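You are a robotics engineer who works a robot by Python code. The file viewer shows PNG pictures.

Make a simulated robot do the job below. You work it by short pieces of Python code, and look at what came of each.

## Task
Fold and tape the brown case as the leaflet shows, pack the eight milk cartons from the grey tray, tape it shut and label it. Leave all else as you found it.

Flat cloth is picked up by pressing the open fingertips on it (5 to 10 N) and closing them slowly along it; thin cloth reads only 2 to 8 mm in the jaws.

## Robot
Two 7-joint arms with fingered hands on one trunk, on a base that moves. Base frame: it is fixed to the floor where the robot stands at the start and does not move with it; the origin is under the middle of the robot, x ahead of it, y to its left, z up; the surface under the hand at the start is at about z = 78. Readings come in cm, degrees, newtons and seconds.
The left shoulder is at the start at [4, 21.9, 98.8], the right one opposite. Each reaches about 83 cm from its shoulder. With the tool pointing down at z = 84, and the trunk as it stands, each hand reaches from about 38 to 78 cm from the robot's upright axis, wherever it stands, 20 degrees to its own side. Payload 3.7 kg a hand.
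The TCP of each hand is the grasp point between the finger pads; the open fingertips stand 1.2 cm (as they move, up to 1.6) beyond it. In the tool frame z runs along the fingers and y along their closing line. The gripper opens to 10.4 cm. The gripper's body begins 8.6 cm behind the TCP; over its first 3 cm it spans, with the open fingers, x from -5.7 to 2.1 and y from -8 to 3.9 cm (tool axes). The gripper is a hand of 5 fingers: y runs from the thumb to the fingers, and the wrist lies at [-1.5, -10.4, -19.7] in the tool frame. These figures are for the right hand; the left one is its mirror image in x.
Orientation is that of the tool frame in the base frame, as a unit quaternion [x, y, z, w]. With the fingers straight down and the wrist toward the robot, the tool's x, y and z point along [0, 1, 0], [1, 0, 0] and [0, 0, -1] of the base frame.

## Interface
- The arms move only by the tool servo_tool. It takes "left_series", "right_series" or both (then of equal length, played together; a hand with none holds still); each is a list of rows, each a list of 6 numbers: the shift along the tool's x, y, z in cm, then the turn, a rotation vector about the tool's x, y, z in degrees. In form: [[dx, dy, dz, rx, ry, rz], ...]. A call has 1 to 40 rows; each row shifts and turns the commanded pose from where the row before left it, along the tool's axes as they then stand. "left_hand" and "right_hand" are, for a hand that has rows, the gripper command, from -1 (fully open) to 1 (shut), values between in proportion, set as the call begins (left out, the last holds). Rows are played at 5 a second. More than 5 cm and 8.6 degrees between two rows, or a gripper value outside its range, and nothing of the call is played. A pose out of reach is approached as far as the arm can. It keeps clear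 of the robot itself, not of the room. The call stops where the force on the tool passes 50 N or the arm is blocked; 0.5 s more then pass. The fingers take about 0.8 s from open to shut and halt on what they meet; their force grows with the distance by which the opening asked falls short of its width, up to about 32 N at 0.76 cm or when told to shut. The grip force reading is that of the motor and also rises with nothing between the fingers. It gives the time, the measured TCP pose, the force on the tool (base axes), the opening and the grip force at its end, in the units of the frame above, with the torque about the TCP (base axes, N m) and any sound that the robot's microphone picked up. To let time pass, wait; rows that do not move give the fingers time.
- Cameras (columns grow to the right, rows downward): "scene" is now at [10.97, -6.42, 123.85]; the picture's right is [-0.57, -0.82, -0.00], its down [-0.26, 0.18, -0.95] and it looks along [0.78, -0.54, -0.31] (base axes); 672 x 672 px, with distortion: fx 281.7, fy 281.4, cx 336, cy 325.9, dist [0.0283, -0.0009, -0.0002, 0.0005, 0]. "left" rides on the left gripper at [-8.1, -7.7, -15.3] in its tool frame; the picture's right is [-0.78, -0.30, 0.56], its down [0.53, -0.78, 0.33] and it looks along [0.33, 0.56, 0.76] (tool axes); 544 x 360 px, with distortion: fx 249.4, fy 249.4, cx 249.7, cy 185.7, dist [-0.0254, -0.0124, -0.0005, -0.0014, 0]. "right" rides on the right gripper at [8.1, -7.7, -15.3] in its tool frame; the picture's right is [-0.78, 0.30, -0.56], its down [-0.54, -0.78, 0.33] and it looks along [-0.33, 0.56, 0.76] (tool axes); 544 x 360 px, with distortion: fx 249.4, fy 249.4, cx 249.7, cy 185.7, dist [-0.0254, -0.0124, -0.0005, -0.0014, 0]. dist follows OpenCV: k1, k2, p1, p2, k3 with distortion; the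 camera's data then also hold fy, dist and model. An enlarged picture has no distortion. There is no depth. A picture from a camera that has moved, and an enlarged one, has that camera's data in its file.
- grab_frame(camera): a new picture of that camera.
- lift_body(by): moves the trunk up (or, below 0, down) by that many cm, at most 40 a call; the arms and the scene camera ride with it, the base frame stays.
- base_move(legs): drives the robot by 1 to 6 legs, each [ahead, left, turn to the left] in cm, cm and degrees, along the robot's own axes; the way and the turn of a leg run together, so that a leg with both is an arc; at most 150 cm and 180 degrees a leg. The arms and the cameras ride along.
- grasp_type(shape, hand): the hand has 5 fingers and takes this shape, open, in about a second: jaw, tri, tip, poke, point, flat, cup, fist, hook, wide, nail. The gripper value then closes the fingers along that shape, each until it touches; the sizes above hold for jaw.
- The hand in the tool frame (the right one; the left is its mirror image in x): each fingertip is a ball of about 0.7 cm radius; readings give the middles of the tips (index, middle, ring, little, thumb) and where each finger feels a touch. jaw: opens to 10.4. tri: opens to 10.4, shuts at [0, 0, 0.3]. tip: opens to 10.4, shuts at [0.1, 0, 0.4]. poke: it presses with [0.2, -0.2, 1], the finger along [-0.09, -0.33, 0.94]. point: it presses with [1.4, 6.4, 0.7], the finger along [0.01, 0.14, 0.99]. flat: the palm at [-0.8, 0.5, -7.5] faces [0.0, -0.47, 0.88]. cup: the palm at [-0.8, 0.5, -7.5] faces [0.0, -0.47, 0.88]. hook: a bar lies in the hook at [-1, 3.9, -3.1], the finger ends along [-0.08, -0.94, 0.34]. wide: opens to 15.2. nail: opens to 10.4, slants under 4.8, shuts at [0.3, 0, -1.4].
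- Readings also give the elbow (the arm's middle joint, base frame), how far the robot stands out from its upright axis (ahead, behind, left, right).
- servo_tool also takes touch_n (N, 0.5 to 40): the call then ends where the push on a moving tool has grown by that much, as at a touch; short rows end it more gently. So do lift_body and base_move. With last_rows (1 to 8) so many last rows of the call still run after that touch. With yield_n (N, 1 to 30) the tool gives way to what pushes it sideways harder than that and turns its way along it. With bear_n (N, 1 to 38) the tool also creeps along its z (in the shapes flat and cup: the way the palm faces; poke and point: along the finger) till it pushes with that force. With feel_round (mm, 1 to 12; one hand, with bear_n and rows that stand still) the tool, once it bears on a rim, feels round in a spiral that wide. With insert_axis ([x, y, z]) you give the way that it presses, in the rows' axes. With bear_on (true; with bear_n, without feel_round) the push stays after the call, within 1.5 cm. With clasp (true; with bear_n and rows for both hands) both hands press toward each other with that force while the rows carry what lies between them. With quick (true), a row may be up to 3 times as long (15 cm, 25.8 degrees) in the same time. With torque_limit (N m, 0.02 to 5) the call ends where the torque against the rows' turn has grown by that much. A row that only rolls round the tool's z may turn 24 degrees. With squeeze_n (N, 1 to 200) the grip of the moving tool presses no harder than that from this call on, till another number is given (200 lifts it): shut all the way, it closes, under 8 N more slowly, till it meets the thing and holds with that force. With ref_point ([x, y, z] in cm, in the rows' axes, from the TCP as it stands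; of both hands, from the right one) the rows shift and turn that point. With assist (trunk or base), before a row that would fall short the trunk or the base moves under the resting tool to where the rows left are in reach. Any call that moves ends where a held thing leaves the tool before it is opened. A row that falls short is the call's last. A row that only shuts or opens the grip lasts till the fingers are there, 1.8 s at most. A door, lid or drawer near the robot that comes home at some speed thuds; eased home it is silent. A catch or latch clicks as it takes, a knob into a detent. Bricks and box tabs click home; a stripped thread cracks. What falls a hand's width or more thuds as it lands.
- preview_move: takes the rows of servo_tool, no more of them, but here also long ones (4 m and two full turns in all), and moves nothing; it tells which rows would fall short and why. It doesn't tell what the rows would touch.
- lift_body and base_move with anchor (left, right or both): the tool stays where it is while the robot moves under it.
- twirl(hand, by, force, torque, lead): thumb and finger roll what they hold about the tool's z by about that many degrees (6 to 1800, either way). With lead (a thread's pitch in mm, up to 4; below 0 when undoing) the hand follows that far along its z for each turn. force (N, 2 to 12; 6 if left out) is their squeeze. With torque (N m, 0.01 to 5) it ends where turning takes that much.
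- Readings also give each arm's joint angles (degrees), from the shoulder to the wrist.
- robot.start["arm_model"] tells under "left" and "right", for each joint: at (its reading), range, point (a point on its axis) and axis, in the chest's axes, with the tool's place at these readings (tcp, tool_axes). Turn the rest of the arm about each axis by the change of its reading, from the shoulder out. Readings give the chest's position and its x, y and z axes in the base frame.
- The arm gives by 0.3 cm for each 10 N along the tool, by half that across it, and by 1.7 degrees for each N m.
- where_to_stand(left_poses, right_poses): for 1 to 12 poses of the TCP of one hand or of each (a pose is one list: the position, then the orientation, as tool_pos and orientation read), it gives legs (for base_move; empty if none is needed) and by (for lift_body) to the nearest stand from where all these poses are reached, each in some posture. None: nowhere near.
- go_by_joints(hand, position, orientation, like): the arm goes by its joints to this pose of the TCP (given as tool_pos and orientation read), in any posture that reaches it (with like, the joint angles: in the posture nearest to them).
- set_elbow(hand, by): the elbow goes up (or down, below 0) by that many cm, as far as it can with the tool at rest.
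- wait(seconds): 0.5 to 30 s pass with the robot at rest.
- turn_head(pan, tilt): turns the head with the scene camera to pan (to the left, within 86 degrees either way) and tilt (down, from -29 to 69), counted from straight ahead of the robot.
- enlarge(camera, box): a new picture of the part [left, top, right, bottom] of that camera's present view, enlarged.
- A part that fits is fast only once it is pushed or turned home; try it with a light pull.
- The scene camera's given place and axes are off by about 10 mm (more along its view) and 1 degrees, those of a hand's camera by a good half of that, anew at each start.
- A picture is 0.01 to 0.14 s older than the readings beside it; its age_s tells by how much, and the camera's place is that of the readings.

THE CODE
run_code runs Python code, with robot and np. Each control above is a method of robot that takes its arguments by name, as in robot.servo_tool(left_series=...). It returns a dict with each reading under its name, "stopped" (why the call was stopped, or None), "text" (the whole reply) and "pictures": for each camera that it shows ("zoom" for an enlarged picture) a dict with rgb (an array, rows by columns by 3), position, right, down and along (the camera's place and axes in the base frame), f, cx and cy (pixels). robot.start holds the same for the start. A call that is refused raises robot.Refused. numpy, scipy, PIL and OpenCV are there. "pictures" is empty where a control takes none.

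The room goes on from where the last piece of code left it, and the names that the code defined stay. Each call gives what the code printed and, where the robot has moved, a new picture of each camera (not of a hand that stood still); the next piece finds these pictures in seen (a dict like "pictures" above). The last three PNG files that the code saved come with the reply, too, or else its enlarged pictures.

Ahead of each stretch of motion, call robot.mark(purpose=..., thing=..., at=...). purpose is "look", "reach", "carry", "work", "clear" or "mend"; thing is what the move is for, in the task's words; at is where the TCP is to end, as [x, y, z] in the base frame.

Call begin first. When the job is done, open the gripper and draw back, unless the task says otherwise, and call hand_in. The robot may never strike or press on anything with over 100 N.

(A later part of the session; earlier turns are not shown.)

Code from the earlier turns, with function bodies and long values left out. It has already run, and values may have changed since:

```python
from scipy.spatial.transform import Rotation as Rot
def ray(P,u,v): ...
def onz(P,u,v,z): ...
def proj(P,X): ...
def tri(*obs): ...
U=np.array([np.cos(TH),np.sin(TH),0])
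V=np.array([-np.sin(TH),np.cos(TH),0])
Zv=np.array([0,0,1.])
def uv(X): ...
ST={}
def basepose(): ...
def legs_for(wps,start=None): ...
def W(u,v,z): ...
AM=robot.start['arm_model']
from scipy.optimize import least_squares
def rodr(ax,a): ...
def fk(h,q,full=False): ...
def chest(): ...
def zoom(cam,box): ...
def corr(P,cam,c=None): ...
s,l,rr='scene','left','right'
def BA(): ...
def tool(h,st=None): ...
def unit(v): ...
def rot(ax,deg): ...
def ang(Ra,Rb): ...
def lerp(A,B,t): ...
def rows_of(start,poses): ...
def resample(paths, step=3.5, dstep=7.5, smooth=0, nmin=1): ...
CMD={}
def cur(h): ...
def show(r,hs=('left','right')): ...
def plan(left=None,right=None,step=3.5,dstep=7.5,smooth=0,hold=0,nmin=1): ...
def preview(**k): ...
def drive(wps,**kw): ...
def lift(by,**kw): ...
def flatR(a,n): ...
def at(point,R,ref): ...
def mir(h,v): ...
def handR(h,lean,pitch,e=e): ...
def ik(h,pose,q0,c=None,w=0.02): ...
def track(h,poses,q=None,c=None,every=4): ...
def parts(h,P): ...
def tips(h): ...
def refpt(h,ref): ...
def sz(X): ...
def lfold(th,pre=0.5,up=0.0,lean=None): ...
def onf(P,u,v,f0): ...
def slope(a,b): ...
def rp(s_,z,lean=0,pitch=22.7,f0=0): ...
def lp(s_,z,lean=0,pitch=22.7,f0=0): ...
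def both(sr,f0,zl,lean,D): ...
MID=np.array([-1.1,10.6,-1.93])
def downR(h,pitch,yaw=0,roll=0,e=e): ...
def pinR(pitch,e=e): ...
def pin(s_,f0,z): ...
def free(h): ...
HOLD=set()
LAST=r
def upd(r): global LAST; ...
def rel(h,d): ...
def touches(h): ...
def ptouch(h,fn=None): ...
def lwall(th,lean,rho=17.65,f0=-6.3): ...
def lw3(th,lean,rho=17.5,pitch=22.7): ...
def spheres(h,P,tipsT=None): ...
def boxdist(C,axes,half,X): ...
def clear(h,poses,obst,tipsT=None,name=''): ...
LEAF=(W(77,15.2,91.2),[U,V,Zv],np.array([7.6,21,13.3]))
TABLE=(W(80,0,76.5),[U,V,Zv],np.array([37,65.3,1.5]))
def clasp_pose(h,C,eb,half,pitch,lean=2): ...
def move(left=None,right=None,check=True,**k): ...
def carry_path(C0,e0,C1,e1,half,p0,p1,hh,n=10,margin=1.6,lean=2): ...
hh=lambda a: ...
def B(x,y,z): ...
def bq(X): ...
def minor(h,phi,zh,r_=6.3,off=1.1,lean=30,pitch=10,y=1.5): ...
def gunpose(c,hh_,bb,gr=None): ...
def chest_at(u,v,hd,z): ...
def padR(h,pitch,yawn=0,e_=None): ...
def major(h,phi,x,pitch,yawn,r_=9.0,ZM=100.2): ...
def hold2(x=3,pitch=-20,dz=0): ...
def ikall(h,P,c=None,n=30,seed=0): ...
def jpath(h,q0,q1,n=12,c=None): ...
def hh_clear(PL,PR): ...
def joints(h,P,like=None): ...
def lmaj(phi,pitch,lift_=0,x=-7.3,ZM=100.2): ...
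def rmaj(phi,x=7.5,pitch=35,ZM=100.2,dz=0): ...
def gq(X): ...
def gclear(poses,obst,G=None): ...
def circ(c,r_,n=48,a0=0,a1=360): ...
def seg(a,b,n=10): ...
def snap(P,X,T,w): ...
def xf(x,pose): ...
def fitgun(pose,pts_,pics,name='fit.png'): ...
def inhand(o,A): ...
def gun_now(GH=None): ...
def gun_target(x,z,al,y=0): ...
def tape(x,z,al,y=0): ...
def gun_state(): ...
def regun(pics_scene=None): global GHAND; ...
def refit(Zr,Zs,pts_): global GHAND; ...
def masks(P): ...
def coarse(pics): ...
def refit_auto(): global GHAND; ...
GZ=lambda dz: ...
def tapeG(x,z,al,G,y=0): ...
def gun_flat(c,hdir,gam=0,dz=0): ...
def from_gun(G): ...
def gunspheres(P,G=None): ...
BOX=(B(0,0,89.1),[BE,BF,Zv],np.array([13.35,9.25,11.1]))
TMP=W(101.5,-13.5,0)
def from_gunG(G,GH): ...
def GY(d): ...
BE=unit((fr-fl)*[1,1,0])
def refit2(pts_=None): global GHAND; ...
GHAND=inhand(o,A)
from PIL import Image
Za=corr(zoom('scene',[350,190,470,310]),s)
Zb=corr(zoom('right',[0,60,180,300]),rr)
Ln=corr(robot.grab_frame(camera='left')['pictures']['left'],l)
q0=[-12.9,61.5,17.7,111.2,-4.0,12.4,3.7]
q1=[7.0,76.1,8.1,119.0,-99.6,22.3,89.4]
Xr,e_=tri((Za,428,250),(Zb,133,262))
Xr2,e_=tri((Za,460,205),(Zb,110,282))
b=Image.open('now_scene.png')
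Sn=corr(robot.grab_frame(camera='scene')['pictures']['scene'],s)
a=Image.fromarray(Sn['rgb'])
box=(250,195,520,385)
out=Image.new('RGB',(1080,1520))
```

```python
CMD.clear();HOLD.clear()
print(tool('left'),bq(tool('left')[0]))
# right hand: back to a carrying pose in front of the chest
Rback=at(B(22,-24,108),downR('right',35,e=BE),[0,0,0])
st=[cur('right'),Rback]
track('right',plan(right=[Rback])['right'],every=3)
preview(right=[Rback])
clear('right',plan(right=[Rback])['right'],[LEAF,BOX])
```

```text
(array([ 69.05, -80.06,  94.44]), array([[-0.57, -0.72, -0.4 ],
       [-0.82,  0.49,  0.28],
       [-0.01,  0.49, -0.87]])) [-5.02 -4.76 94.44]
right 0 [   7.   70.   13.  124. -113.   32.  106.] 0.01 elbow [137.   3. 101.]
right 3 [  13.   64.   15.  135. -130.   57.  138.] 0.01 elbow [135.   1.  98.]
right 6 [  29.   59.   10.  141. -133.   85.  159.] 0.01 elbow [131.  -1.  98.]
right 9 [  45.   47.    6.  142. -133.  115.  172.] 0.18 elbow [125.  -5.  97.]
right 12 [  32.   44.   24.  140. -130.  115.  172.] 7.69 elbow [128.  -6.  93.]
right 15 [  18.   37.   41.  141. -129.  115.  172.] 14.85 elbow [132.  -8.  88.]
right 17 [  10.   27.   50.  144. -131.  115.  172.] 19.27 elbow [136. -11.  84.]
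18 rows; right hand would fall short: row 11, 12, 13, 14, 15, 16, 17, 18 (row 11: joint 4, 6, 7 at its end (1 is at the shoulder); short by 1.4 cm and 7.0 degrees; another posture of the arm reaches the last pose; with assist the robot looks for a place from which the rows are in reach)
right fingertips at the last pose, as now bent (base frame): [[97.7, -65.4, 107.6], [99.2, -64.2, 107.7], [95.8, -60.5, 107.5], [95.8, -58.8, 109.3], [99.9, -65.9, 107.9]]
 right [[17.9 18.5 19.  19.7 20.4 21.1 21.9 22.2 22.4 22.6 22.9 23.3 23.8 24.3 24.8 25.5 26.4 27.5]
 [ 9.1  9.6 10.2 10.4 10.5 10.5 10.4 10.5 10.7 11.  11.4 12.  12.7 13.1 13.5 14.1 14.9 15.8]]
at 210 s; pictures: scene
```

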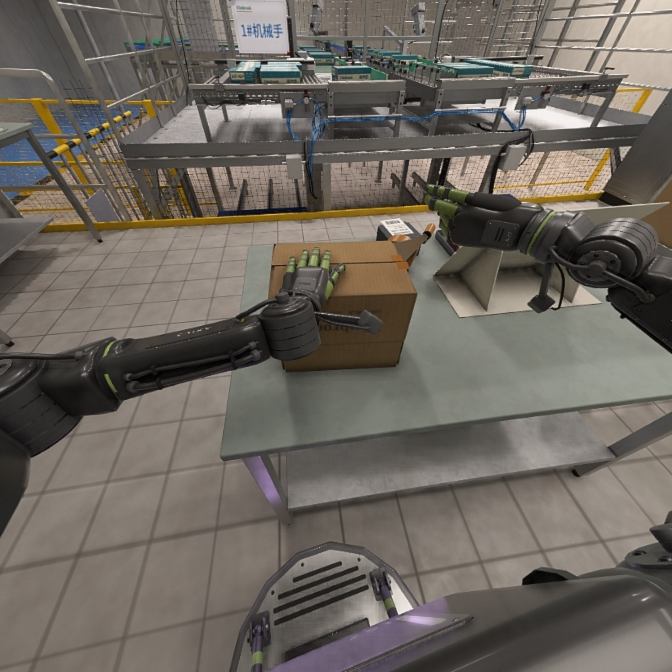

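```python
m=AM['right'];print(m.keys())
q=np.array(ST['right_joint angles']);p,R,ps_=fk('right',q,True)[:3]
print(np.round(ps_,1))
cc,C=chest()
Wr=np.array([-1.5,-10.4,-19.7])
# flange axis in the tool frame
dq=q.copy();dq[6]+=1;p2,R2_=fk('right',dq);FL=unit(Rot.from_matrix(R.T@R2_).as_rotvec());print('flange axis',FL)
print('wrist in chest',p+R@Wr, 'links',np.linalg.norm(ps_[3]-ps_[1]),np.linalg.norm(p+R@Wr-ps_[3]))
print(uv(cc),uv(cc+C@ps_[1]))
```

```text
dict_keys(['at', 'range', 'point', 'axis', 'slides', 'tcp', 'tool_axes', 'A', 'P', 'q0', 'rg', 'R0'])
[[  3.9 -14.9   0.1]
 [  3.9 -21.7   0.1]
 [  4.2 -31.   -2.1]
 [  6.8 -52.6  -6.9]
 [ 15.5 -50.2  -3.9]
 [ 32.1 -41.4   2.9]
 [ 37.  -39.    2.7]]
flange axis [-0.   0.6  0.8]
wrist in chest [ 32.1  -41.35   2.91] links 31.78384905609599 29.399284393484763
[150.86 -47.34 110.76] [144.07 -26.35 110.82]
at 210 s; pictures: none, as the robot has not moved
```

```python
def runposes(phi,ztop=100.15,half=13.35,a0=-35,a1=80,atop=(20,45)):
    # in case frame: x right, y forward, z up ; returns wrist pts & flange axes & poses
    rr_=1.2;S=[(half+rr_,ztop-5.5,a0),(half+rr_,ztop-0.3,a0),(half+.85,ztop+.85,(a0+atop[0])/2),(half,ztop+rr_,atop[0]-10),(7,ztop+rr_,atop[0]+5),(0,ztop+rr_,np.mean(atop)),(-7,ztop+rr_,atop[1]-5),(-half,ztop+rr_,atop[1]),(-half-.85,ztop+.85,(atop[1]+a1)/2),(-half-rr_,ztop,a1),(-half-rr_,ztop-5.5,a1)]
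    out=[]
    for x,z,al in S:
        a=np.radians(al);h_=np.array([-np.sin(a),0,np.cos(a)]);b_=np.array([np.cos(a),0,np.sin(a)]);k_=np.array([0,1.,0])
        f=np.radians(phi);ty=np.cos(f)*h_+np.sin(f)*b_;tx=np.cross(ty,k_);R=np.array([tx,ty,k_]).T
        hub=np.array([x,0,z])+10.47*h_+5.97*b_;p=hub+0.6*tx
        out.append((p,R))
    return out
def j6of(sh,right_dir,Wp,F,psis):
    d=Wp-sh;L=np.linalg.norm(d);a,b=31.78,29.4
    if L>a+b-1.5 or L<22: return None
    n_=d/L;t=(a*a-b*b+L*L)/(2*L);rad=np.sqrt(a*a-t*t)
    dn=unit(-Zv+n_*n_[2]);ou=np.cross(n_,dn);ou=ou if ou@right_dir>0 else -ou
    res=[]
    for ps in psis:
        E=sh+n_*t+rad*(np.cos(np.radians(ps))*dn+np.sin(np.radians(ps))*ou)
        res.append(np.degrees(np.arccos(unit(Wp-E)@F)))
    return res
best=[]
for phi in(-90,-110,-130,-150,30,60,90):
    RP=runposes(phi)
    for bx in range(-40,21,5):
      for by in range(-68,-45,4):
        for hd in(-20,0,20):
          for zc in(95,103,111,119):
            a=np.radians(hd);fw=np.array([-np.sin(a),np.cos(a),0]);rt=np.array([np.cos(a),np.sin(a),0])
            sh=np.array([bx,by,zc])+4*fw+21.9*rt
            J=[j6of(sh,rt,p+R@Wr,R@FL,(10,30,50,70)) for p,R in RP]
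            if any(j is None for j in J): continue
            J=np.array(J)
            if J.max()>108: continue
            best.append((J.min(),phi,bx,by,hd,zc,J.max(),J[:,:3].min()))
best.sort(reverse=True)
for phi in(-90,-110,-130,-150,30,60,90):
    print(phi);[print('  ',np.round(b)) for b in [b for b in best if b[1]==phi][:6]]
```

```text
-90
   [ 55. -90. -30. -64.   0.  95. 105.  62.]
   [ 55. -90. -30. -56. -20.  95. 105.  61.]
   [ 53. -90. -25. -68.   0.  95.  93.  54.]
   [ 52. -90. -25. -60. -20.  95.  94.  54.]
   [ 49. -90. -30. -68.  20. 103. 108.  62.]
   [ 48. -90. -30. -56. -20. 103. 102.  60.]
-110
   [  61. -110.  -25.  -68.    0.   95.   96.   64.]
   [  61. -110.  -25.  -60.  -20.   95.   97.   63.]
   [  57. -110.  -30.  -56.  -20.  103.  105.   68.]
   [  56. -110.  -25.  -64.    0.   95.  105.   59.]
   [  55. -110.  -25.  -56.  -20.   95.  106.   59.]
   [  55. -110.  -25.  -60.  -20.  103.   96.   63.]
-130
   [  63. -130.  -30.  -64.    0.  103.  107.   72.]
   [  63. -130.  -30.  -56.  -20.  103.  108.   72.]
   [  60. -130.  -25.  -68.    0.  103.   99.   66.]
   [  60. -130.  -25.  -60.  -20.  103.   99.   66.]
   [  58. -130.  -25.  -64.    0.  103.  107.   63.]
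   [  58. -130.  -25.  -56.  -20.  103.  107.   63.]
-150
   [  61. -150.  -25.  -68.    0.  103.  100.   66.]
   [  60. -150.  -25.  -60.  -20.  103.  101.   66.]
   [  58. -150.  -30.  -56.  -20.  111.  107.   68.]
   [  58. -150.  -30.  -64.    0.  111.  106.   68.]
   [  56. -150.  -20.  -68.    0.   95.  101.   63.]
   [  56. -150.  -20.  -60.  -20.   95.  102.   63.]
30
   [ 50.  30. -15. -52.  20.  95.  83.  50.]
   [ 47.  30. -10. -52.  20.  95.  87.  47.]
   [ 44.  30. -15. -56.  20.  95.  76.  44.]
   [ 44.  30. -15. -48.   0.  95.  79.  44.]
   [ 44.  30. -20. -48.   0.  95.  76.  44.]
   [ 42.  30. -10. -56.  20.  95.  84.  42.]
60
   [ 51.  60.   0. -52.   0. 119. 108.  51.]
   [ 50.  60.   0. -48. -20. 119. 103.  50.]
   [ 50.  60.   0. -56.   0. 119. 102.  50.]
   [ 48.  60.   0. -60.  20. 119. 103.  48.]
   [ 48.  60.   0. -68.  20. 119.  93.  48.]
   [ 47.  60.   0. -64.  20. 119.  98.  47.]
90
   [ 61.  90.  -5. -52. -20. 111. 106.  61.]
   [ 61.  90.  -5. -60.   0. 111. 106.  61.]
   [ 60.  90. -10. -52. -20. 119. 105.  60.]
   [ 59.  90. -10. -60.   0. 119. 104.  59.]
   [ 58.  90.   0. -68.  20. 103. 105.  58.]
   [ 58.  90.  -5. -68.  20. 111. 103.  58.]
at 210 s; pictures: none, as the robot has not moved
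```

```python
robot.mark(purpose='mend',thing='case: let go of the bottom flaps to fetch the dropped tape gun',at=[float(x) for x in rel('left',[0,0,1.5])[0]])
r=move(left=[rel('left',[0,0,1.5])],step=0.4,hold=2)
Zs=corr(zoom('scene',[265,195,475,345]),s)
```

```text
stopped: None t 211.6
left uv [ 96.12 -43.95  95.82] F [-0.01 -0.22 -0.1 ] T [-0.01 -0.02  0.02] gap 0.0 grip 0.1 q [78.5, 10.3, -83.1, 102.4, 16.4, -77.3, 76.8]
  | left_mean force: [0.22, 0.08, -0.28]
  | right_mean force: [0.19, 0.38, -0.16]
  | left joints allow a turn about the tool's z of: [60.0, -60.0]
   left 6 rows; off target [ 0.01  0.1  -0.12] 0.36
at 212 s; pictures: scene, right, left, 361_zoom.png
```

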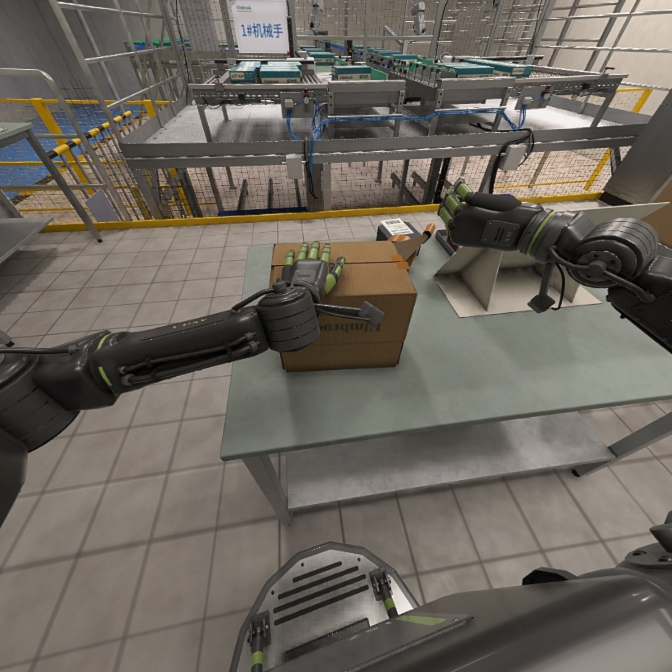

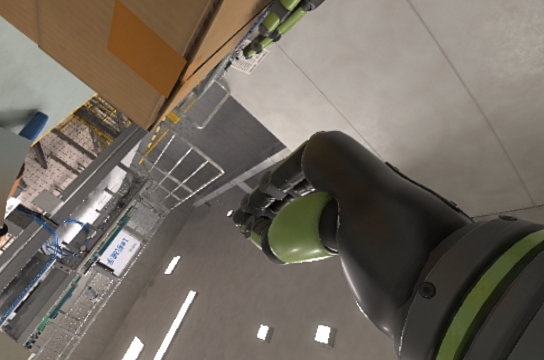

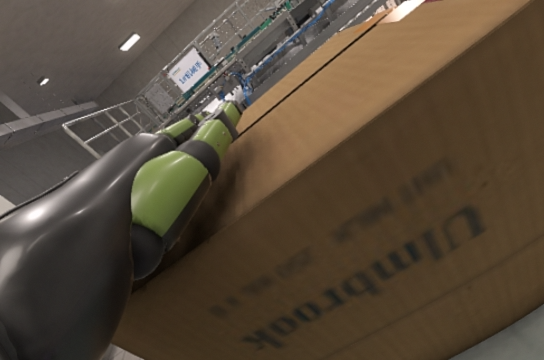

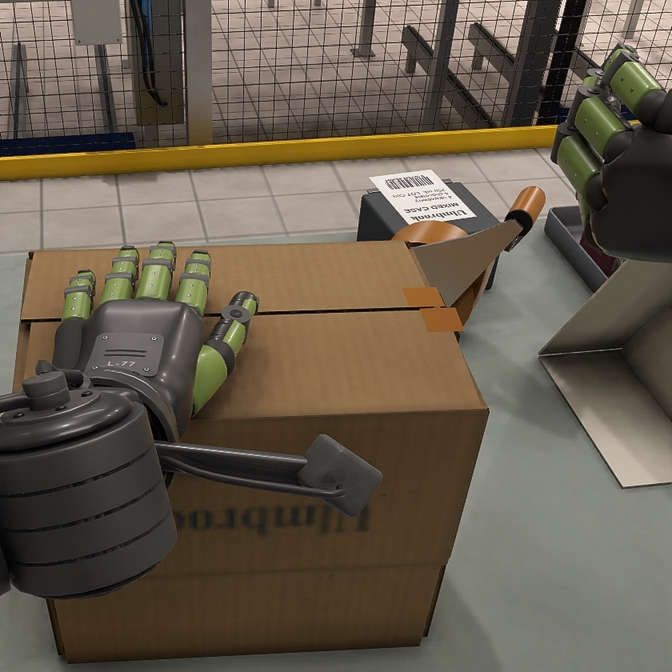

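```python
for nm,(u,v,z) in dict(fl=(35,252,100.15),fr=(407,243,100.15),nr=(487,409,100.15),sl_f=(21,320,100.15),sl_n=(31,322,100.15),sr_f=(441,307,100.15),sr_n=(449,309,100.15),bl=(68,662,78),br=(421,645,78)).items():
    X=onz(Zs,u,v,z);print(nm,bq(X).round(2),uv(X))
print(basepose())
```

```text
fl [-14.06   8.68 100.15] [ 82.13 -52.22 100.15]
fr [ 11.37   8.38 100.15] [ 84.03 -26.86 100.15]
nr [ 12.09  -9.69 100.15] [102.11 -27.29 100.15]
sl_f [-14.26   0.55 100.15] [ 90.22 -52.93 100.15]
sl_n [-13.63   0.3  100.15] [ 90.51 -52.32 100.15]
sr_f [ 11.89   0.42 100.15] [ 92.01 -26.85 100.15]
sr_n [ 12.33   0.17 100.15] [ 92.29 -26.42 100.15]
bl [-13.52  -9.33  78.  ] [100.13 -52.83  78.  ]
br [11.98 -9.47 78.  ] [101.89 -27.38  78.  ]
[150.83 -47.62 187.4 ]
at 212 s; pictures: none, as the robot has not moved
```

```python
BC=B(-0.95,-0.5,0);BE=rot(Zv,-0.6)@BE;BF=np.cross(Zv,BE)
BOX=(B(0,0,89.1),[BE,BF,Zv],np.array([13.35,9.25,11.1]))
def pushP(h,x,y,z=90.5,pitch=48,yaw=22):
    return at(B(x,y,z),downR(h,pitch,yaw=(-yaw if h=='left' else yaw),e=BE),mir(h,MID))
FLAT=[[1.2,9.63,-2.4],[-1.04,10.57,-1.95],[-3.28,9.82,-2.36],[-5.49,7.49,-3.53],[3.5,5.8,-4.75]]
Lp=[at(B(-7,-9,104),downR('left',15,yaw=-12,e=BE),mir('left',MID)),pushP('left',-8,-12.5,99,40,20),pushP('left',-8,-11.2)]
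print(bq(tool('left')[0]+tool('left')[1]@mir('left',MID)))
Rp_=[at(B(20,-6,111),rot(BF,-45)@tool('right')[1] if False else lerp(tool('right'),pushP('right',9,-13,100),.45)[1],MID),pushP('right',10,-12.5,101,45),pushP('right',8.5,-11.2)]
ps=plan(left=Lp,right=Rp_)
track('right',ps['right'],every=2);track('left',ps['left'],every=3)
clear('left',ps['left'],[BOX,TABLE],FLAT);clear('right',ps['right'],[BOX,LEAF],FLAT)
print([hh_clear(a,b) for a,b in zip(ps['left'],ps['right'])])
preview(left=Lp,right=Rp_)
ikall('right',Rp_[-1],n=16)
```

```text
[ -4.18   4.1  102.64]
right 0 [   3.   71.   17.  123. -109.   33.  102.] 0.01 elbow [138.   3. 101.]
right 2 [  -0.   68.   28.  129. -115.   50.  121.] 0.0 elbow [138.   3. 100.]
right 4 [  -1.   68.   36.  132. -114.   65.  134.] 0.0 elbow [139.   3. 100.]
right 6 [  -1.   70.   41.  132. -110.   79.  146.] 0.0 elbow [139.   3. 101.]
right 8 [   8.   79.   30.  135. -107.   85.  168.] 0.03 elbow [137.   4. 106.]
right 10 [  39.   56.   11.  134. -114.  115.  172.] 2.88 elbow [128.  -2.  98.]
right 12 [  30.   50.   17.  132. -115.  115.  172.] 9.51 elbow [129.  -4.  94.]
right 14 [  18.   37.   23.  136. -122.  115.  172.] 15.61 elbow [132.  -8.  88.]
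right 16 [   9.   16.   18.  144. -146.  115.  172.] 16.58 elbow [136. -18.  81.]
right 18 [   7.    8.    9.  141. -162.  115.  172.] 12.36 elbow [138. -22.  80.]
left 0 [ 79.  12. -82. 106.  20. -80.  76.] 0.0 elbow [120. -78. 105.]
left 3 [ 82.  16. -78. 118.  31. -88.  74.] 0.0 elbow [120. -81. 107.]
left 6 [ 84.  19. -73. 127.  44. -95.  74.] 0.0 elbow [121. -83. 108.]
left 9 [ 85.  20. -70. 125.  55. -96.  70.] 0.0 elbow [121. -83. 109.]
left 12 [ 86.  20. -67. 122.  65. -98.  64.] 0.0 elbow [121. -83. 109.]
left 15 [  86.   20.  -66.  118.   74. -100.   60.] 0.0 elbow [121. -83. 110.]
left 18 [ 80.  19. -72. 110.  72. -96.  52.] 0.0 elbow [121. -82. 106.]
 left [[ 1.9  2.1  2.3  2.5  2.7  2.8  3.   2.7  2.2  1.7  1.3  1.1  1.2  1.5  1.9  2.3  1.9  1.4  0.9]
 [23.9 24.3 24.5 24.7 24.9 25.  25.2 24.9 24.4 23.8 23.2 22.7 22.1 21.5 20.9 20.3 17.6 14.7 11.8]]
 right [[ 6.7  7.3  7.9  8.6  9.3  9.8 10.4  9.7  8.5  7.4  6.3  5.5  4.4  3.2  2.4  2.5  1.8  1.4  0.9]
 [22.2 23.2 24.1 23.9 22.9 21.8 20.8 20.9 21.6 22.  22.6 23.4 24.4 25.5 27.  28.6 28.7 28.7 28.7]]
[17.6, 18.8, 20.1, 21.6, 22.9, 24.1, 24.6, 22.9, 20.2, 17.7, 15.4, 13.3, 11.4, 9.7, 8.3, 7.1, 6.0, 5.0, 4.1]
19 rows; right hand would fall short: row 11, 12, 13, 14, 15, 16 (row 11: joint 6, 7 at its end (1 is at the shoulder); short by 2.0 cm and 6.0 degrees; another posture of the arm reaches the last pose; with assist the robot looks for a place from which the rows are in reach)
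left fingertips at the last pose, as now bent (base frame): [[75.4, -86.0, 91.3], [73.2, -87.0, 90.4], [71.8, -88.6, 91.2], [71.2, -91.6, 93.0], [79.5, -86.7, 94.7]]
right fingertips at the last pose, as now bent (base frame): [[91.3, -75.3, 91.9], [91.7, -73.6, 92.0], [91.7, -71.9, 92.3], [91.3, -70.4, 93.3], [91.6, -74.6, 92.4]]
[  62.   62.  -50.  134. -103.  100. -126.] [126.  -1. 104.] margin 10.0
[  62.   62.  -50.  134. -103.  100. -126.] [126.  -1. 104.] margin 10.0
[  63.   62.  -50.  134.   77. -100.   54.] [126.  -1. 104.] margin 10.0
[  63.   62.  -50.  134. -103.  100. -126.] [126.  -1. 105.] margin 10.0
[  86.   67.  -77.  134.  -99.   88. -123.] [126.  -0. 110.] margin 10.0
[-29. 132.  25. 134.  94. -48.  58.] [129.  -5. 129.] margin 10.0
[ -29.  132.   25.  134.  -86.   48. -122.] [129.  -5. 129.] margin 10.0
at 212 s; pictures: scene
```

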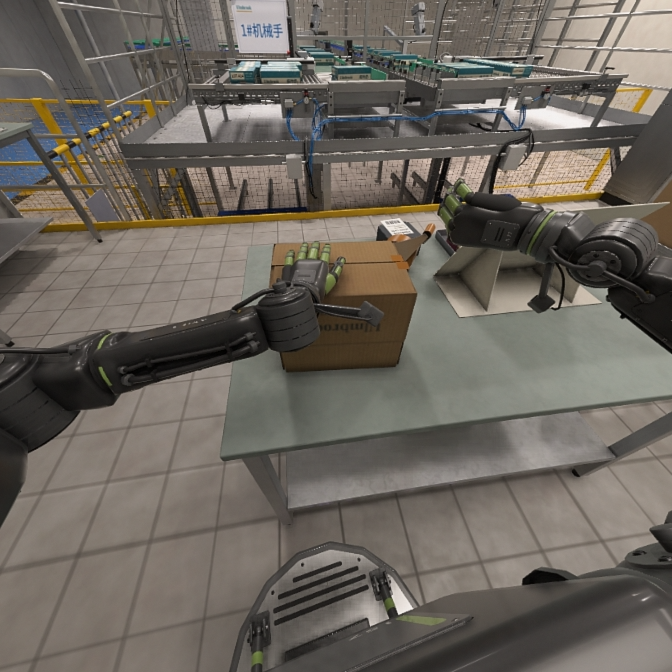

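```python
def gposes(C0,E,phi=-90,**k):
    F=np.cross(Zv,E);M=np.array([E,F,Zv]).T
    return [(C0+M@p,M@R) for p,R in runposes(phi,**k)]
def dense(P0,Ps,step=2.5,dstep=5): return resample({'right':[P0]+list(Ps)},step,dstep,0,1)['right']
def simrun(bu,bv,hd,zc,phi,q0,C0=W(74,-46.5,0),E=-V,ev=5,**k):
    c=chest_at(bu,bv,hd,zc)
    hdir=unit(-0.75*U-0.66*V);b_=np.cross(-Zv,hdir);f=np.radians(phi);ty=np.cos(f)*hdir+np.sin(f)*b_;R=np.array([np.cross(ty,-Zv),ty,-Zv]).T
    PK=(W(68.5,-20.3,81),R);q,er=ik('right',PK,q0,c);print('pick',q.round(),round(er,2))
    G=gposes(C0,E,phi,**k);up=(PK[0]+Zv*25,R);mid=lerp(up,G[0],.5);mid=(mid[0]+Zv*14,mid[1]);pre=(G[0][0]+E*4+Zv*3,G[0][1])
    q,w=track('right',dense(PK,[up,mid,pre,G[0]]),q,c,every=8);print('--run',round(w,2))
    q,w=track('right',dense(G[0],G[1:]),q,c,every=ev);print(round(w,2))
for phi in(-90,-115):
    simrun(18,-32,0,110,phi,[63,62,-50,100,77,-90,54],a0=-30)
```

```text
pick [  76.  -21.  -89.   52.   44. -105.  118.] 0.03
right 0 [  82.  -20.  -94.   54.   53. -105.  120.] 0.02 elbow [ 51. -41. 106.]
right 8 [ 116.  -23. -104.   49.   91. -104.  112.] 0.02 elbow [ 48. -40. 122.]
right 16 [ 134.   -1. -112.   89.   79.  -96.  104.] 0.0 elbow [ 45. -52. 132.]
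right 24 [ 146.   29. -131.  126.   36.  -80.   94.] 0.0 elbow [ 39. -68. 133.]
right 32 [ 120.   85. -132.  119.  -60.  -32.   96.] 0.01 elbow [ 27. -85. 111.]
right 38 [ 103.   80. -132.   95. -115.  -50.  137.] 0.0 elbow [ 29. -85. 110.]
--run 0.07
right 0 [ 107.   83. -131.   97. -117.  -46.  140.] 0.0 elbow [ 28. -85. 111.]
right 5 [ 124.   86. -129.  104. -149.  -22.  159.] 0.01 elbow [ 26. -86. 111.]
right 10 [ 147.   74. -147.  112. -164.   -5.  165.] 1.64 elbow [ 29. -84. 117.]
right 15 [ 125.   62. -113.  121. -124.   28.  121.] 0.0 elbow [ 36. -81. 119.]
right 20 [ 123.   37. -108.  117. -131.   45.  134.] 0.0 elbow [ 44. -72. 124.]
right 25 [ 126.   15. -109.  105. -122.   54.  128.] 0.0 elbow [ 48. -60. 128.]
right 30 [ 126.   -3. -114.   93. -112.   64.  112.] 0.0 elbow [ 48. -50. 128.]
right 32 [ 121.   -5. -117.   95. -118.   63.  119.] 0.0 elbow [ 49. -50. 126.]
1.64
pick [  70.  -11.  -83.   70.   32. -100.   99.] 0.01
right 0 [  74.  -11.  -84.   71.   36. -101.  100.] 0.0 elbow [ 52. -46. 102.]
right 8 [ 109.  -11.  -90.   67.   72. -101.   98.] 0.0 elbow [ 51. -46. 120.]
right 16 [123.  11. -97.  97.  65. -96.  78.] 0.0 elbow [ 48. -58. 127.]
right 24 [ 130.   46. -108.  125.   39.  -72.   48.] 0.0 elbow [ 40. -75. 125.]
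right 32 [ 108.   88. -111.  117.  -37.   -7.   55.] 0.06 elbow [ 25. -86. 111.]
right 38 [ 112.   84. -132.   96. -140.  -34.  141.] 0.0 elbow [ 27. -85. 111.]
--run 0.16
right 0 [ 116.   86. -131.   98. -147.  -31.  148.] 0.0 elbow [ 26. -85. 111.]
right 5 [ 141.   80. -147.  103. -164.  -17.  157.] 2.93 elbow [ 28. -85. 114.]
right 10 [ 138.   76. -126.  113.  -83.   28.   66.] 0.01 elbow [ 29. -84. 116.]
right 15 [ 137.   52. -123.  119. -112.   39.  102.] 0.0 elbow [ 37. -78. 125.]
right 20 [ 135.   27. -117.  112. -114.   50.  114.] 0.0 elbow [ 43. -67. 130.]
right 25 [ 134.    4. -116.   98. -105.   60.  107.] 0.0 elbow [ 45. -54. 132.]
right 30 [ 125.  -11. -115.   84. -105.   77.   90.] 0.0 elbow [ 48. -46. 127.]
right 32 [ 115.  -11. -113.   86. -115.   82.   94.] 0.0 elbow [ 50. -46. 123.]
5.48
at 212 s; pictures: none, as the robot has not moved
```

```python
def sols(h,P,c,n=60):
    rs=np.random.RandomState(1);rg=AM[h]['rg'];out=[]
    for i in range(n):
        q,er=ik(h,P,rs.uniform(rg[:,0],rg[:,1]),c,w=0.002)
        if er<0.1: out.append((q,uv(c[0]+c[1]@fk(h,q,True)[2][3])))
    out.sort(key=lambda x:x[1][2]);return out
def ik_elbow(h,P,q0,c,zel):
    p=c[1].T@(P[0]-c[0]);R=c[1].T@P[1];rg=AM[h]['rg'];q0=np.clip(np.array(q0,float),rg[:,0]+.1,rg[:,1]-.1)
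    def fn(q):
        a,Bm,ps_,_=fk(h,q,True);return np.r_[a-p,np.degrees(Rot.from_matrix(R.T@Bm).as_rotvec())*.5,0.2*(c[0][2]+ps_[3][2]-zel),0.001*(q-q0)]
    so=least_squares(fn,q0,bounds=(rg[:,0],rg[:,1]));return so.x,np.linalg.norm(so.fun[:6])
C0=W(74,-46.5,0)
for phi in(-90,-110):
  for (bu,bv,hd,zc) in((18,-32,0,110),(16,-27,0,106)):
    c=chest_at(bu,bv,hd,zc);G=gposes(C0,-V,phi,a0=-30)
    for q0 in([30,30,0,100,80,-40,-90],[30,30,0,100,-100,40,90]):
        q,er=ik_elbow('right',G[0],q0,c,zc-21);print('##',phi,bu,bv,zc,q.round(),round(er,2))
        track('right',dense(G[0],G[1:]),q,c,every=8)
```

```text
## -90 18 -32 110 [   5.   47.   11.   95.  143.  -36. -150.] 0.0
right 0 [   6.   50.   11.   97.  143.  -33. -147.] 0.0 elbow [ 26. -78.  90.]
right 8 [  33.   77.  -17.  108.  119.  -25. -126.] 0.01 elbow [ 28. -85. 105.]
right 16 [ 68.  48. -42. 121.  55. -62. -84.] 0.0 elbow [ 43. -77. 103.]
right 24 [ 84.  15. -62. 108.  38. -84. -79.] 0.0 elbow [ 53. -60. 108.]
right 32 [ 86.   1. -81.  95.  33. -92. -88.] 0.0 elbow [ 54. -53. 108.]
## -90 18 -32 110 [  5.  47.  11.  95. -37.  36.  30.] 0.0
right 0 [  6.  50.  11.  97. -37.  33.  33.] 0.0 elbow [ 26. -78.  90.]
right 8 [ 33.  77. -17. 108. -61.  25.  54.] 0.01 elbow [ 28. -85. 105.]
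right 16 [  68.   48.  -42.  121. -125.   62.   96.] 0.0 elbow [ 43. -77. 103.]
right 24 [  84.   15.  -62.  108. -142.   84.  101.] 0.0 elbow [ 53. -60. 108.]
right 32 [  86.    1.  -81.   95. -147.   92.   92.] 0.0 elbow [ 54. -53. 108.]
## -90 16 -27 106 [  18.   43.   19.   85.  126.  -49. -136.] 0.0
right 0 [  20.   45.   18.   86.  125.  -47. -132.] 0.0 elbow [ 29. -72.  86.]
right 8 [  39.   62.   -3.   95.  107.  -49. -123.] 0.0 elbow [ 31. -77.  96.]
right 16 [ 68.  48. -32. 112.  66. -66. -97.] 0.0 elbow [ 41. -72.  99.]
right 24 [ 85.  20. -54. 106.  44. -84. -89.] 0.0 elbow [ 50. -58. 104.]
right 32 [ 87.   9. -74.  98.  36. -93. -95.] 0.0 elbow [ 52. -52. 105.]
## -90 16 -27 106 [ 18.  43.  19.  85. -54.  49.  44.] 0.0
right 0 [ 20.  45.  18.  86. -55.  47.  48.] 0.0 elbow [ 29. -72.  86.]
right 8 [ 39.  62.  -3.  95. -73.  49.  57.] 0.0 elbow [ 31. -77.  96.]
right 16 [  68.   48.  -32.  112. -114.   66.   83.] 0.0 elbow [ 41. -72.  99.]
right 24 [  85.   20.  -54.  106. -136.   84.   91.] 0.0 elbow [ 50. -58. 104.]
right 32 [  87.    8.  -74.   98. -144.   93.   85.] 0.0 elbow [ 52. -52. 105.]
## -110 18 -32 110 [   9.   46.   16.   96.  118.  -46. -143.] 0.0
right 0 [  11.   49.   15.   97.  118.  -45. -139.] 0.0 elbow [ 28. -78.  90.]
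right 8 [  37.   67.   -9.  109.   93.  -49. -120.] 0.0 elbow [ 31. -83. 101.]
right 16 [ 71.  40. -40. 119.  53. -82. -99.] 0.0 elbow [ 46. -74. 103.]
right 24 [ 86.   9. -62. 102.  38. -97. -95.] 0.0 elbow [ 54. -57. 109.]
right 32 [ 93.  -5. -88.  87.  39. -99. -98.] 0.0 elbow [ 53. -49. 112.]
## -110 18 -32 110 [  9.  46.  16.  96. -62.  46.  37.] 0.0
right 0 [ 11.  49.  15.  97. -62.  45.  41.] 0.0 elbow [ 28. -78.  90.]
right 8 [ 37.  67.  -9. 109. -87.  49.  60.] 0.0 elbow [ 31. -83. 101.]
right 16 [  71.   40.  -40.  119. -127.   82.   81.] 0.0 elbow [ 46. -74. 103.]
right 24 [  86.    9.  -62.  102. -142.   97.   85.] 0.0 elbow [ 54. -57. 109.]
right 32 [  93.   -5.  -88.   87. -141.   99.   82.] 0.0 elbow [ 53. -49. 112.]
## -110 16 -27 106 [  26.   38.   25.   84.  103.  -66. -137.] 0.0
right 0 [  28.   40.   24.   85.  103.  -65. -134.] 0.0 elbow [ 33. -70.  86.]
right 8 [  47.   53.    3.   95.   87.  -72. -129.] 0.0 elbow [ 35. -74.  95.]
right 16 [  70.   39.  -28.  111.   58.  -86. -112.] 0.0 elbow [ 44. -68.  99.]
right 24 [  86.   13.  -53.  101.   40.  -99. -105.] 0.0 elbow [ 51. -54. 105.]
right 32 [  95.    4.  -83.   92.   41.  -99. -104.] 0.0 elbow [ 52. -49. 109.]
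## -110 16 -27 106 [ 26.  38.  25.  84. -77.  66.  43.] 0.0
right 0 [ 28.  40.  24.  85. -77.  65.  46.] 0.0 elbow [ 33. -70.  86.]
right 8 [ 47.  53.   3.  95. -93.  72.  51.] 0.0 elbow [ 35. -74.  95.]
right 16 [  70.   39.  -28.  111. -122.   86.   68.] 0.0 elbow [ 44. -68.  99.]
right 24 [  86.   13.  -53.  101. -140.   99.   75.] 0.0 elbow [ 51. -54. 105.]
right 32 [  95.    4.  -83.   92. -139.   99.   76.] 0.0 elbow [ 52. -49. 109.]
at 212 s; pictures: none, as the robot has not moved
```

```python
Rpre=pushP('right',10,-12.5,93,42,22)
qa=np.array(ST['right_joint angles'])
for like in([63,62,-50,134,77,-100,54],[63,62,-50,134,-103,100,-126],[20,90,-10,134,77,-80,54]):
    qb,er=ik('right',Rpre,like);JP=jpath('right',qa,qb,12);print(qb.round(),round(er,2))
    print(np.array([bq(P[0]) for P in JP]).round().T)
    clear('right',JP,[BOX,LEAF,TABLE],FLAT);print([hh_clear(tool('left'),P) for P in JP])
```

```text
[ 62.  70. -46. 142.  78. -95.  55.] 0.01
[[ 20.  16.  14.  13.  14.  14.  14.  14.  12.  12.  12.  13.]
 [  0.  -2.  -3.  -4.  -3.  -2.  -2.  -2.  -5.  -9. -15. -23.]
 [111. 115. 119. 121. 122. 121. 118. 113. 107. 101.  97.  94.]]
 right [[ 6.5 11.3 10.  10.8 12.7 14.7 15.1 13.5 11.1  6.  -1.7  2.3]
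 [20.7 24.2 26.1 27.1 27.8 27.8 26.9 23.3 20.1 20.5 24.1 28.8]
 [23.4 24.3 26.1 28.3 30.7 31.1 31.3 31.5 31.5 28.1 20.5 14.3]]
[16.5, 14.1, 13.3, 10.1, 8.3, 7.7, 7.5, 7.1, 6.3, 5.5, 5.3, 5.7]
[  62.   70.  -47.  142. -102.   95. -125.] 0.01
[[ 20.  18.  15.  13.  10.   8.   7.   6.   6.   8.  10.  13.]
 [  0.  -1.  -2.  -3.  -5.  -8. -11. -14. -17. -19. -21. -23.]
 [111. 111. 110. 109. 107. 105. 103. 101.  99.  96.  95.  94.]]
 right [[ 6.5  3.5  0.6 -2.  -3.5 -2.9 -2.6 -2.8 -2.3 -0.9  0.6  2.3]
 [20.7 21.3 21.1 20.4 20.9 22.8 25.2 26.9 27.7 28.  28.4 28.8]
 [23.4 24.1 22.8 20.2 17.8 16.2 15.  14.5 14.5 14.8 15.  14.3]]
[16.5, 14.1, 10.7, 8.4, 7.5, 6.4, 5.6, 5.3, 4.3, 4.9, 5.1, 5.7]
[  49.   65.  -32.  142.   75. -102.   53.] 0.02
[[ 20.  16.  14.  15.  16.  17.  17.  16.  14.  13.  12.  13.]
 [  0.  -2.  -3.  -4.  -3.  -2.  -1.  -2.  -4.  -9. -15. -23.]
 [111. 116. 119. 122. 123. 121. 118. 113. 107. 101.  96.  94.]]
 right [[ 6.5 11.5  9.9 10.7 12.6 14.5 15.3 13.6 10.8  5.6 -2.   2.3]
 [20.7 24.1 26.  27.  27.5 27.2 25.7 21.2 18.1 19.2 23.7 28.8]
 [23.4 24.4 26.2 28.6 30.6 30.8 31.  31.2 31.2 27.5 20.2 14.3]]
[16.5, 14.4, 13.5, 10.4, 8.8, 8.3, 8.1, 7.6, 6.5, 5.5, 5.5, 5.7]
at 212 s; pictures: none, as the robot has not moved
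```

```python
Rpre=pushP('right',10,-11.8,102,48,22)
qb,er=ik('right',Rpre,[63,62,-50,134,77,-100,54]);JP=jpath('right',qa,qb,16);print(qb.round(),round(er,2))
clear('right',JP,[BOX,LEAF,TABLE],FLAT);print([hh_clear(tool('left'),P) for P in JP])
X=np.array([(boxdist(*BOX,spheres('right',P,FLAT)[0])-spheres('right',P,FLAT)[1]).min() for P in JP])
Rdn=pushP('right',9,-11.2,90.5,50,22)
track('right',dense(Rpre,[Rdn,pushP('right',1,7,90.5,50,22)]),qb,every=3)
```

```text
[  92.   64.  -58.  128.   98. -106.   54.] 0.01
 right [[ 6.5 11.5 10.6 10.7 12.3 14.5 16.8 18.3 18.7 18.7 18.  16.8 13.2  8.5  4.2  2.4]
 [20.7 23.2 25.1 26.  26.7 27.2 27.5 27.5 27.2 25.3 22.6 20.7 20.6 22.1 24.9 28.2]
 [23.4 24.7 26.6 29.1 31.8 33.6 34.5 35.3 36.3 37.2 38.1 38.2 35.2 30.7 26.4 23.3]]
[16.5, 15.3, 15.5, 12.9, 11.5, 11.2, 11.8, 12.7, 13.5, 13.9, 13.9, 13.6, 11.1, 8.5, 5.8, 5.1]
right 0 [  93.   65.  -63.  130.   96. -102.   54.] 0.0 elbow [126.  -0. 112.]
right 3 [ 84.  67. -69. 132.  85. -94.  55.] 0.0 elbow [126.  -0. 110.]
right 6 [ 82.  59. -72. 121.  80. -92.  51.] 0.0 elbow [123.  -3. 109.]
right 9 [ 83.  49. -74. 105.  78. -91.  44.] 0.0 elbow [119.  -7. 109.]
right 12 [ 85.  38. -75.  86.  76. -89.  35.] 0.0 elbow [116. -12. 109.]
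at 212 s; pictures: none, as the robot has not moved
```

```python
robot.mark(purpose='reach',thing='case: near wall, to push it toward the tray side',at=[float(x) for x in Rdn[0]])
upd(robot.grasp_type(shape='flat',hand='right'))
joints('right',Rpre,like=qb)
Lp=[at(B(-7,-8,103.5),downR('left',18,yaw=-12,e=BE),mir('left',MID)),pushP('left',-8.5,-11.8,100,42,20),pushP('left',-8.5,-11.0,90.5,50,22)]
Rdn=pushP('right',9,-11.0,90.5,50,22)
Rp_=[lerp(Rpre,Rdn,.3),lerp(Rpre,Rdn,.6),Rdn]
ps=plan(left=Lp,right=Rp_);clear('left',ps['left'],[BOX],FLAT);print([hh_clear(a,b) for a,b in zip(ps['left'],ps['right'])])
r=move(left=Lp,right=Rp_)
ptouch('left',bq);ptouch('right',bq)
```

```text
stopped: None t 217.5
right uv [115.02 -28.43 103.93] F [-0.16  0.59  0.4 ] T [-0.03  0.03 -0.01] gap 0.01 grip 0.1 q [90.3, 63.0, -55.1, 128.1, 97.7, -107.6, 54.6]
off [-0.05 -0.    0.14] 0.17499317749855106
 left [[1.9 2.2 2.4 2.5 1.9 0.9 1.  1.5 1.1 0.7]]
[4.7, 6.7, 5.6, 5.0, 4.9, 5.1, 5.8, 6.0, 5.2, 4.6]
stopped: None t 220.0
left uv [112.37 -52.71  92.52] F [-0.6   0.83  1.1 ] T [-0.01  0.    0.03] gap 0.0 grip 0.0 q [80.5, 19.0, -71.6, 107.9, 74.0, -97.7, 50.2]
right uv [114.1  -29.27  92.6 ] F [-0.12  0.5   0.1 ] T [ 0.   -0.01  0.02] gap 0.01 grip 0.0 q [74.8, 65.2, -62.9, 132.6, 81.5, -95.4, 54.5]
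  | left joints allow a turn about the tool's z of: [130.0, -130.0]
  | right joints allow a turn about the tool's z of: [140.0, -210.0]
   left 10 rows; off target [-0.04 -0.02 -0.14] 0.37
   right 10 rows; off target [-0.04  0.11 -0.06] 0.26
left tips [[-6.55, -12.39, 91.2], [-8.44, -11.02, 90.33], [-10.73, -10.76, 91.08], [-13.38, -11.42, 93.04], [-5.15, -16.23, 94.78]]
   touch []
right tips [[7.3, -12.51, 91.22], [9.13, -10.94, 90.52], [11.37, -10.73, 91.16], [14.0, -11.43, 93.11], [5.58, -16.14, 94.88]]
   touch []
at 220 s; pictures: scene, right, left
```

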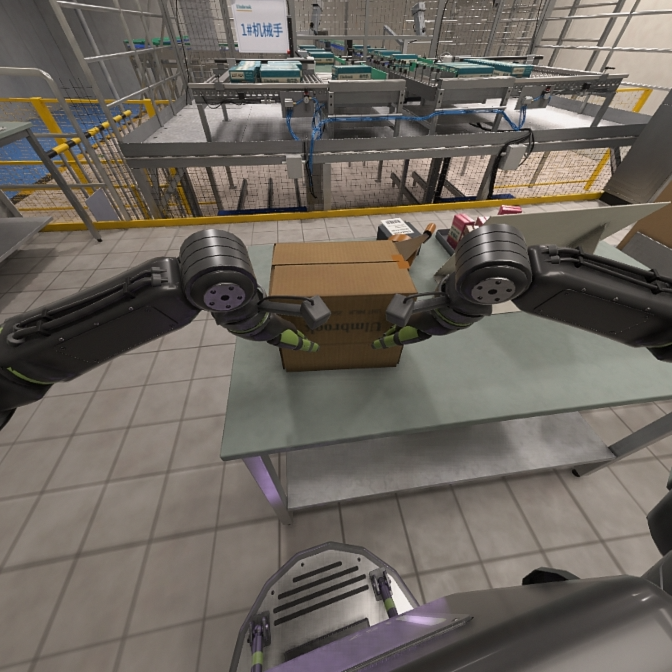

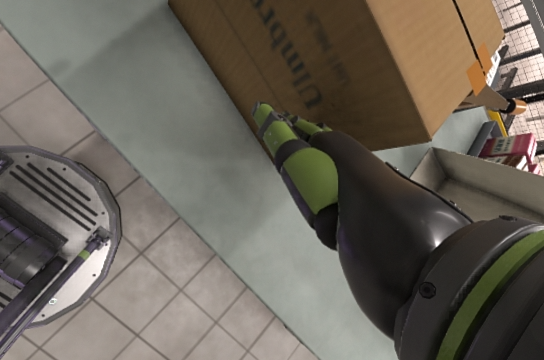

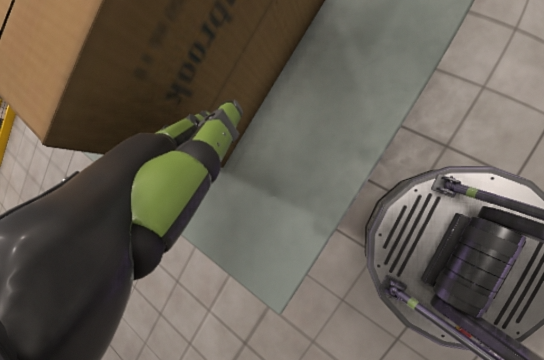

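```python
d1=BF*0.8;d2=d1+BF*18.2-BE*8.0
Lp=[rel('left',d1),rel('left',d2)];Rp_=[rel('right',d1),rel('right',d2)]
robot.mark(purpose='work',thing='case: push toward the tray side',at=[float(x) for x in Rp_[-1][0]])
r=move(left=Lp,right=Rp_,step=1.8)
Lb=[rel('left',-BF*4+Zv*3),pushP('left',-20,-6,108,45,15)];Rb=[rel('right',-BF*4+Zv*3),pushP('right',8,-4,108,45,15)]
robot.mark(purpose='clear',thing='case',at=[float(x) for x in Rb[-1][0]])
r=move(left=Lb,right=Rb,step=4,smooth=1)
Zs=corr(zoom('scene',[225,175,465,345]),s)
```

```text
stopped: None t 223.6
left uv [ 92.82 -59.44  92.46] F [ 0.33 -0.73 -0.6 ] T [0.01 0.04 0.01] gap 0.0 grip 0.1 q [86.0, 8.3, -70.5, 53.5, 73.0, -87.7, 8.6]
right uv [ 94.7  -36.16  92.57] F [ 0.11 -0.72  0.4 ] T [ 0.01 -0.03  0.  ] gap 0.01 grip 0.1 q [82.1, 36.6, -69.3, 83.6, 73.0, -92.5, 33.7]
  | right_touch: [-, -, [-3.73, 10.47, -2.37], -, -]
  | left joints allow a turn about the tool's z of: [30.0, -80.0]
  | right joints allow a turn about the tool's z of: [110.0, -90.0]
   left 12 rows; off target [-0.01 -0.16 -0.06] 0.32
   right 12 rows; off target [ 0.14 -0.32 -0.03] 0.23
stopped: None t 226.1
left uv [107.08 -62.46 109.35] F [1.04 0.37 0.1 ] T [-0.02 -0.01 -0.01] gap 0.0 grip 0.1 q [102.6, 29.5, -67.9, 94.4, 90.4, -101.5, 38.8]
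right uv [107.81 -31.36 109.45] F [ 0.59  0.38 -0.2 ] T [0.01 0.04 0.  ] gap 0.01 grip 0.0 q [108.0, 53.0, -71.2, 109.7, 95.3, -105.5, 54.6]
  | left joints allow a turn about the tool's z of: [100.0, -120.0]
  | right joints allow a turn about the tool's z of: [110.0, -120.0]
   left 6 rows; off target [-0.01  0.13  0.12] 0.15
   right 6 rows; off target [ 0.39 -0.24  0.22] 0.24
at 226 s; pictures: scene, right, left, 374_zoom.png
```

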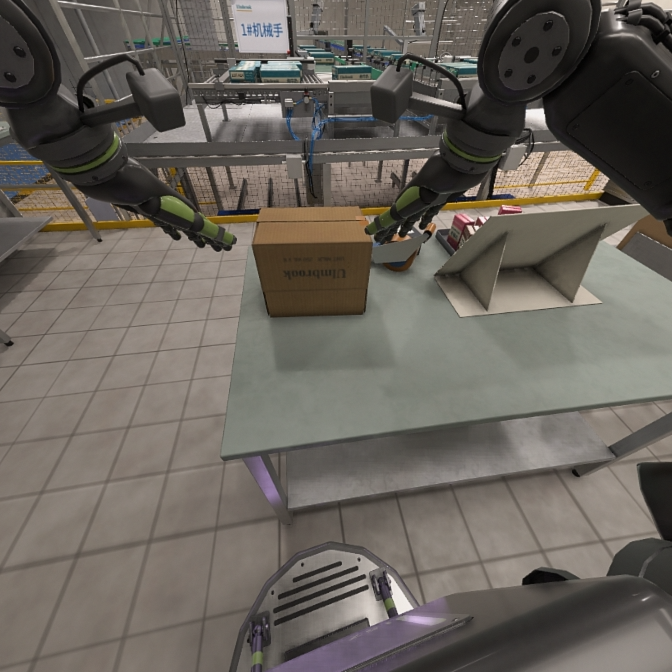

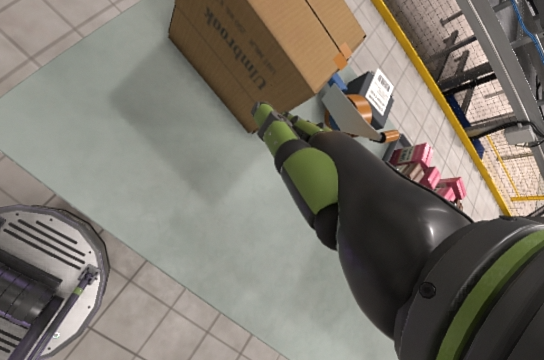

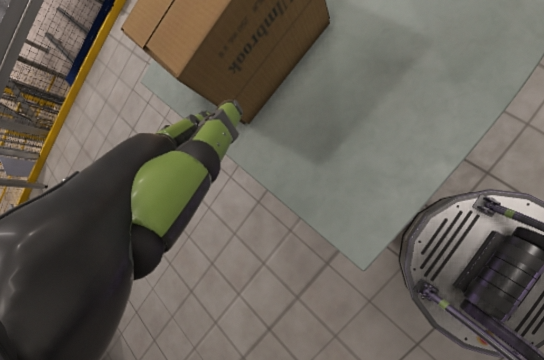

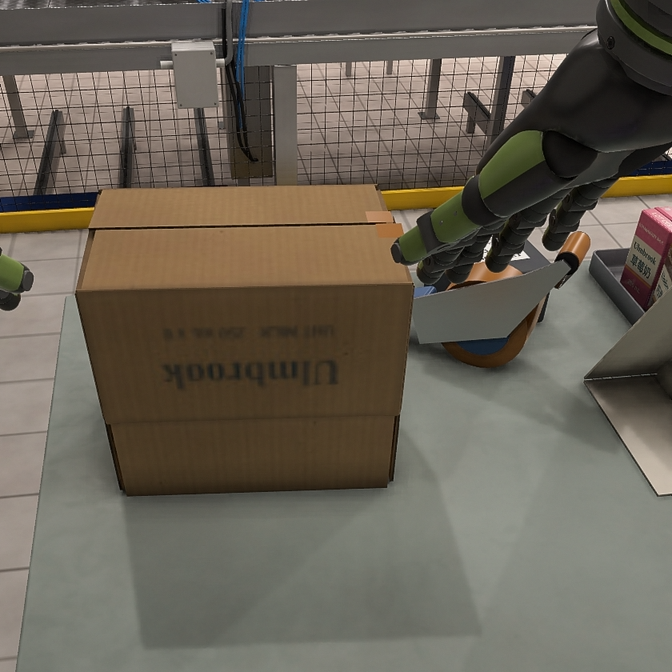

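```python
ZgF=corr(zoom('scene',[350,205,450,290]),s);ZgR=corr(zoom('right',[295,55,425,165]),rr)
for nm,(u,v,z) in dict(nl=(76,292,100.15),nr=(412,284,100.15),fl=(102,190,100.15),fr=(375,185,100.15),bl=(126,494,78),br=(388,487,78)).items(): print(nm,uv(onz(Zs,u,v,z)))
wps=[(158,-86,150),(120,-112,105),(50,-112,75),(4,-84,35),(4,-44,5),(16,-27,0)]
print(legs_for(wps))
robot.mark(purpose='mend',thing='tape gun: drive to the near side to pick it up',at=[float(x) for x in W(60,-40,109)])
r=drive(wps[:5])
print(r['text'][-300:])
r=upd(robot.turn_head(pan=0,tilt=45))
```

```text
nl [ 82.09 -57.32 100.15]
nr [ 83.99 -31.47 100.15]
fl [ 63.78 -56.3  100.15]
fr [ 65.64 -30.94 100.15]
bl [ 81.41 -57.09  78.  ]
br [ 83.59 -31.6   78.  ]
[[-14.81, 36.88, -37.4], [2.57, 47.18, -45.0], [0.0, 70.81, -30.0], [-3.52, 54.85, -40.0], [13.84, 38.02, -30.0], [12.73, 16.47, -5.0]]
drive None [  5.16 -41.18   3.7 ]
-90.35, 117.72]
trunk travel left (down, up): [-34.4, 12.7]
robot x, y, heading: [-12.45, -39.59, -20.9]
stands out: [57.1, 37.6, 43.3, 53.4]
chest position: [-12.28, -39.02, 110.75]
chest axes: [[0.9357, -0.3529, -0.0023], [0.3529, 0.9357, 0.0], [0.0021, -0.0009, 1.0]]
head pan, tilt: [-15.0, 45.0]
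at 241 s; pictures: scene, right, left, 376_zoom.png, 377_zoom.png
```

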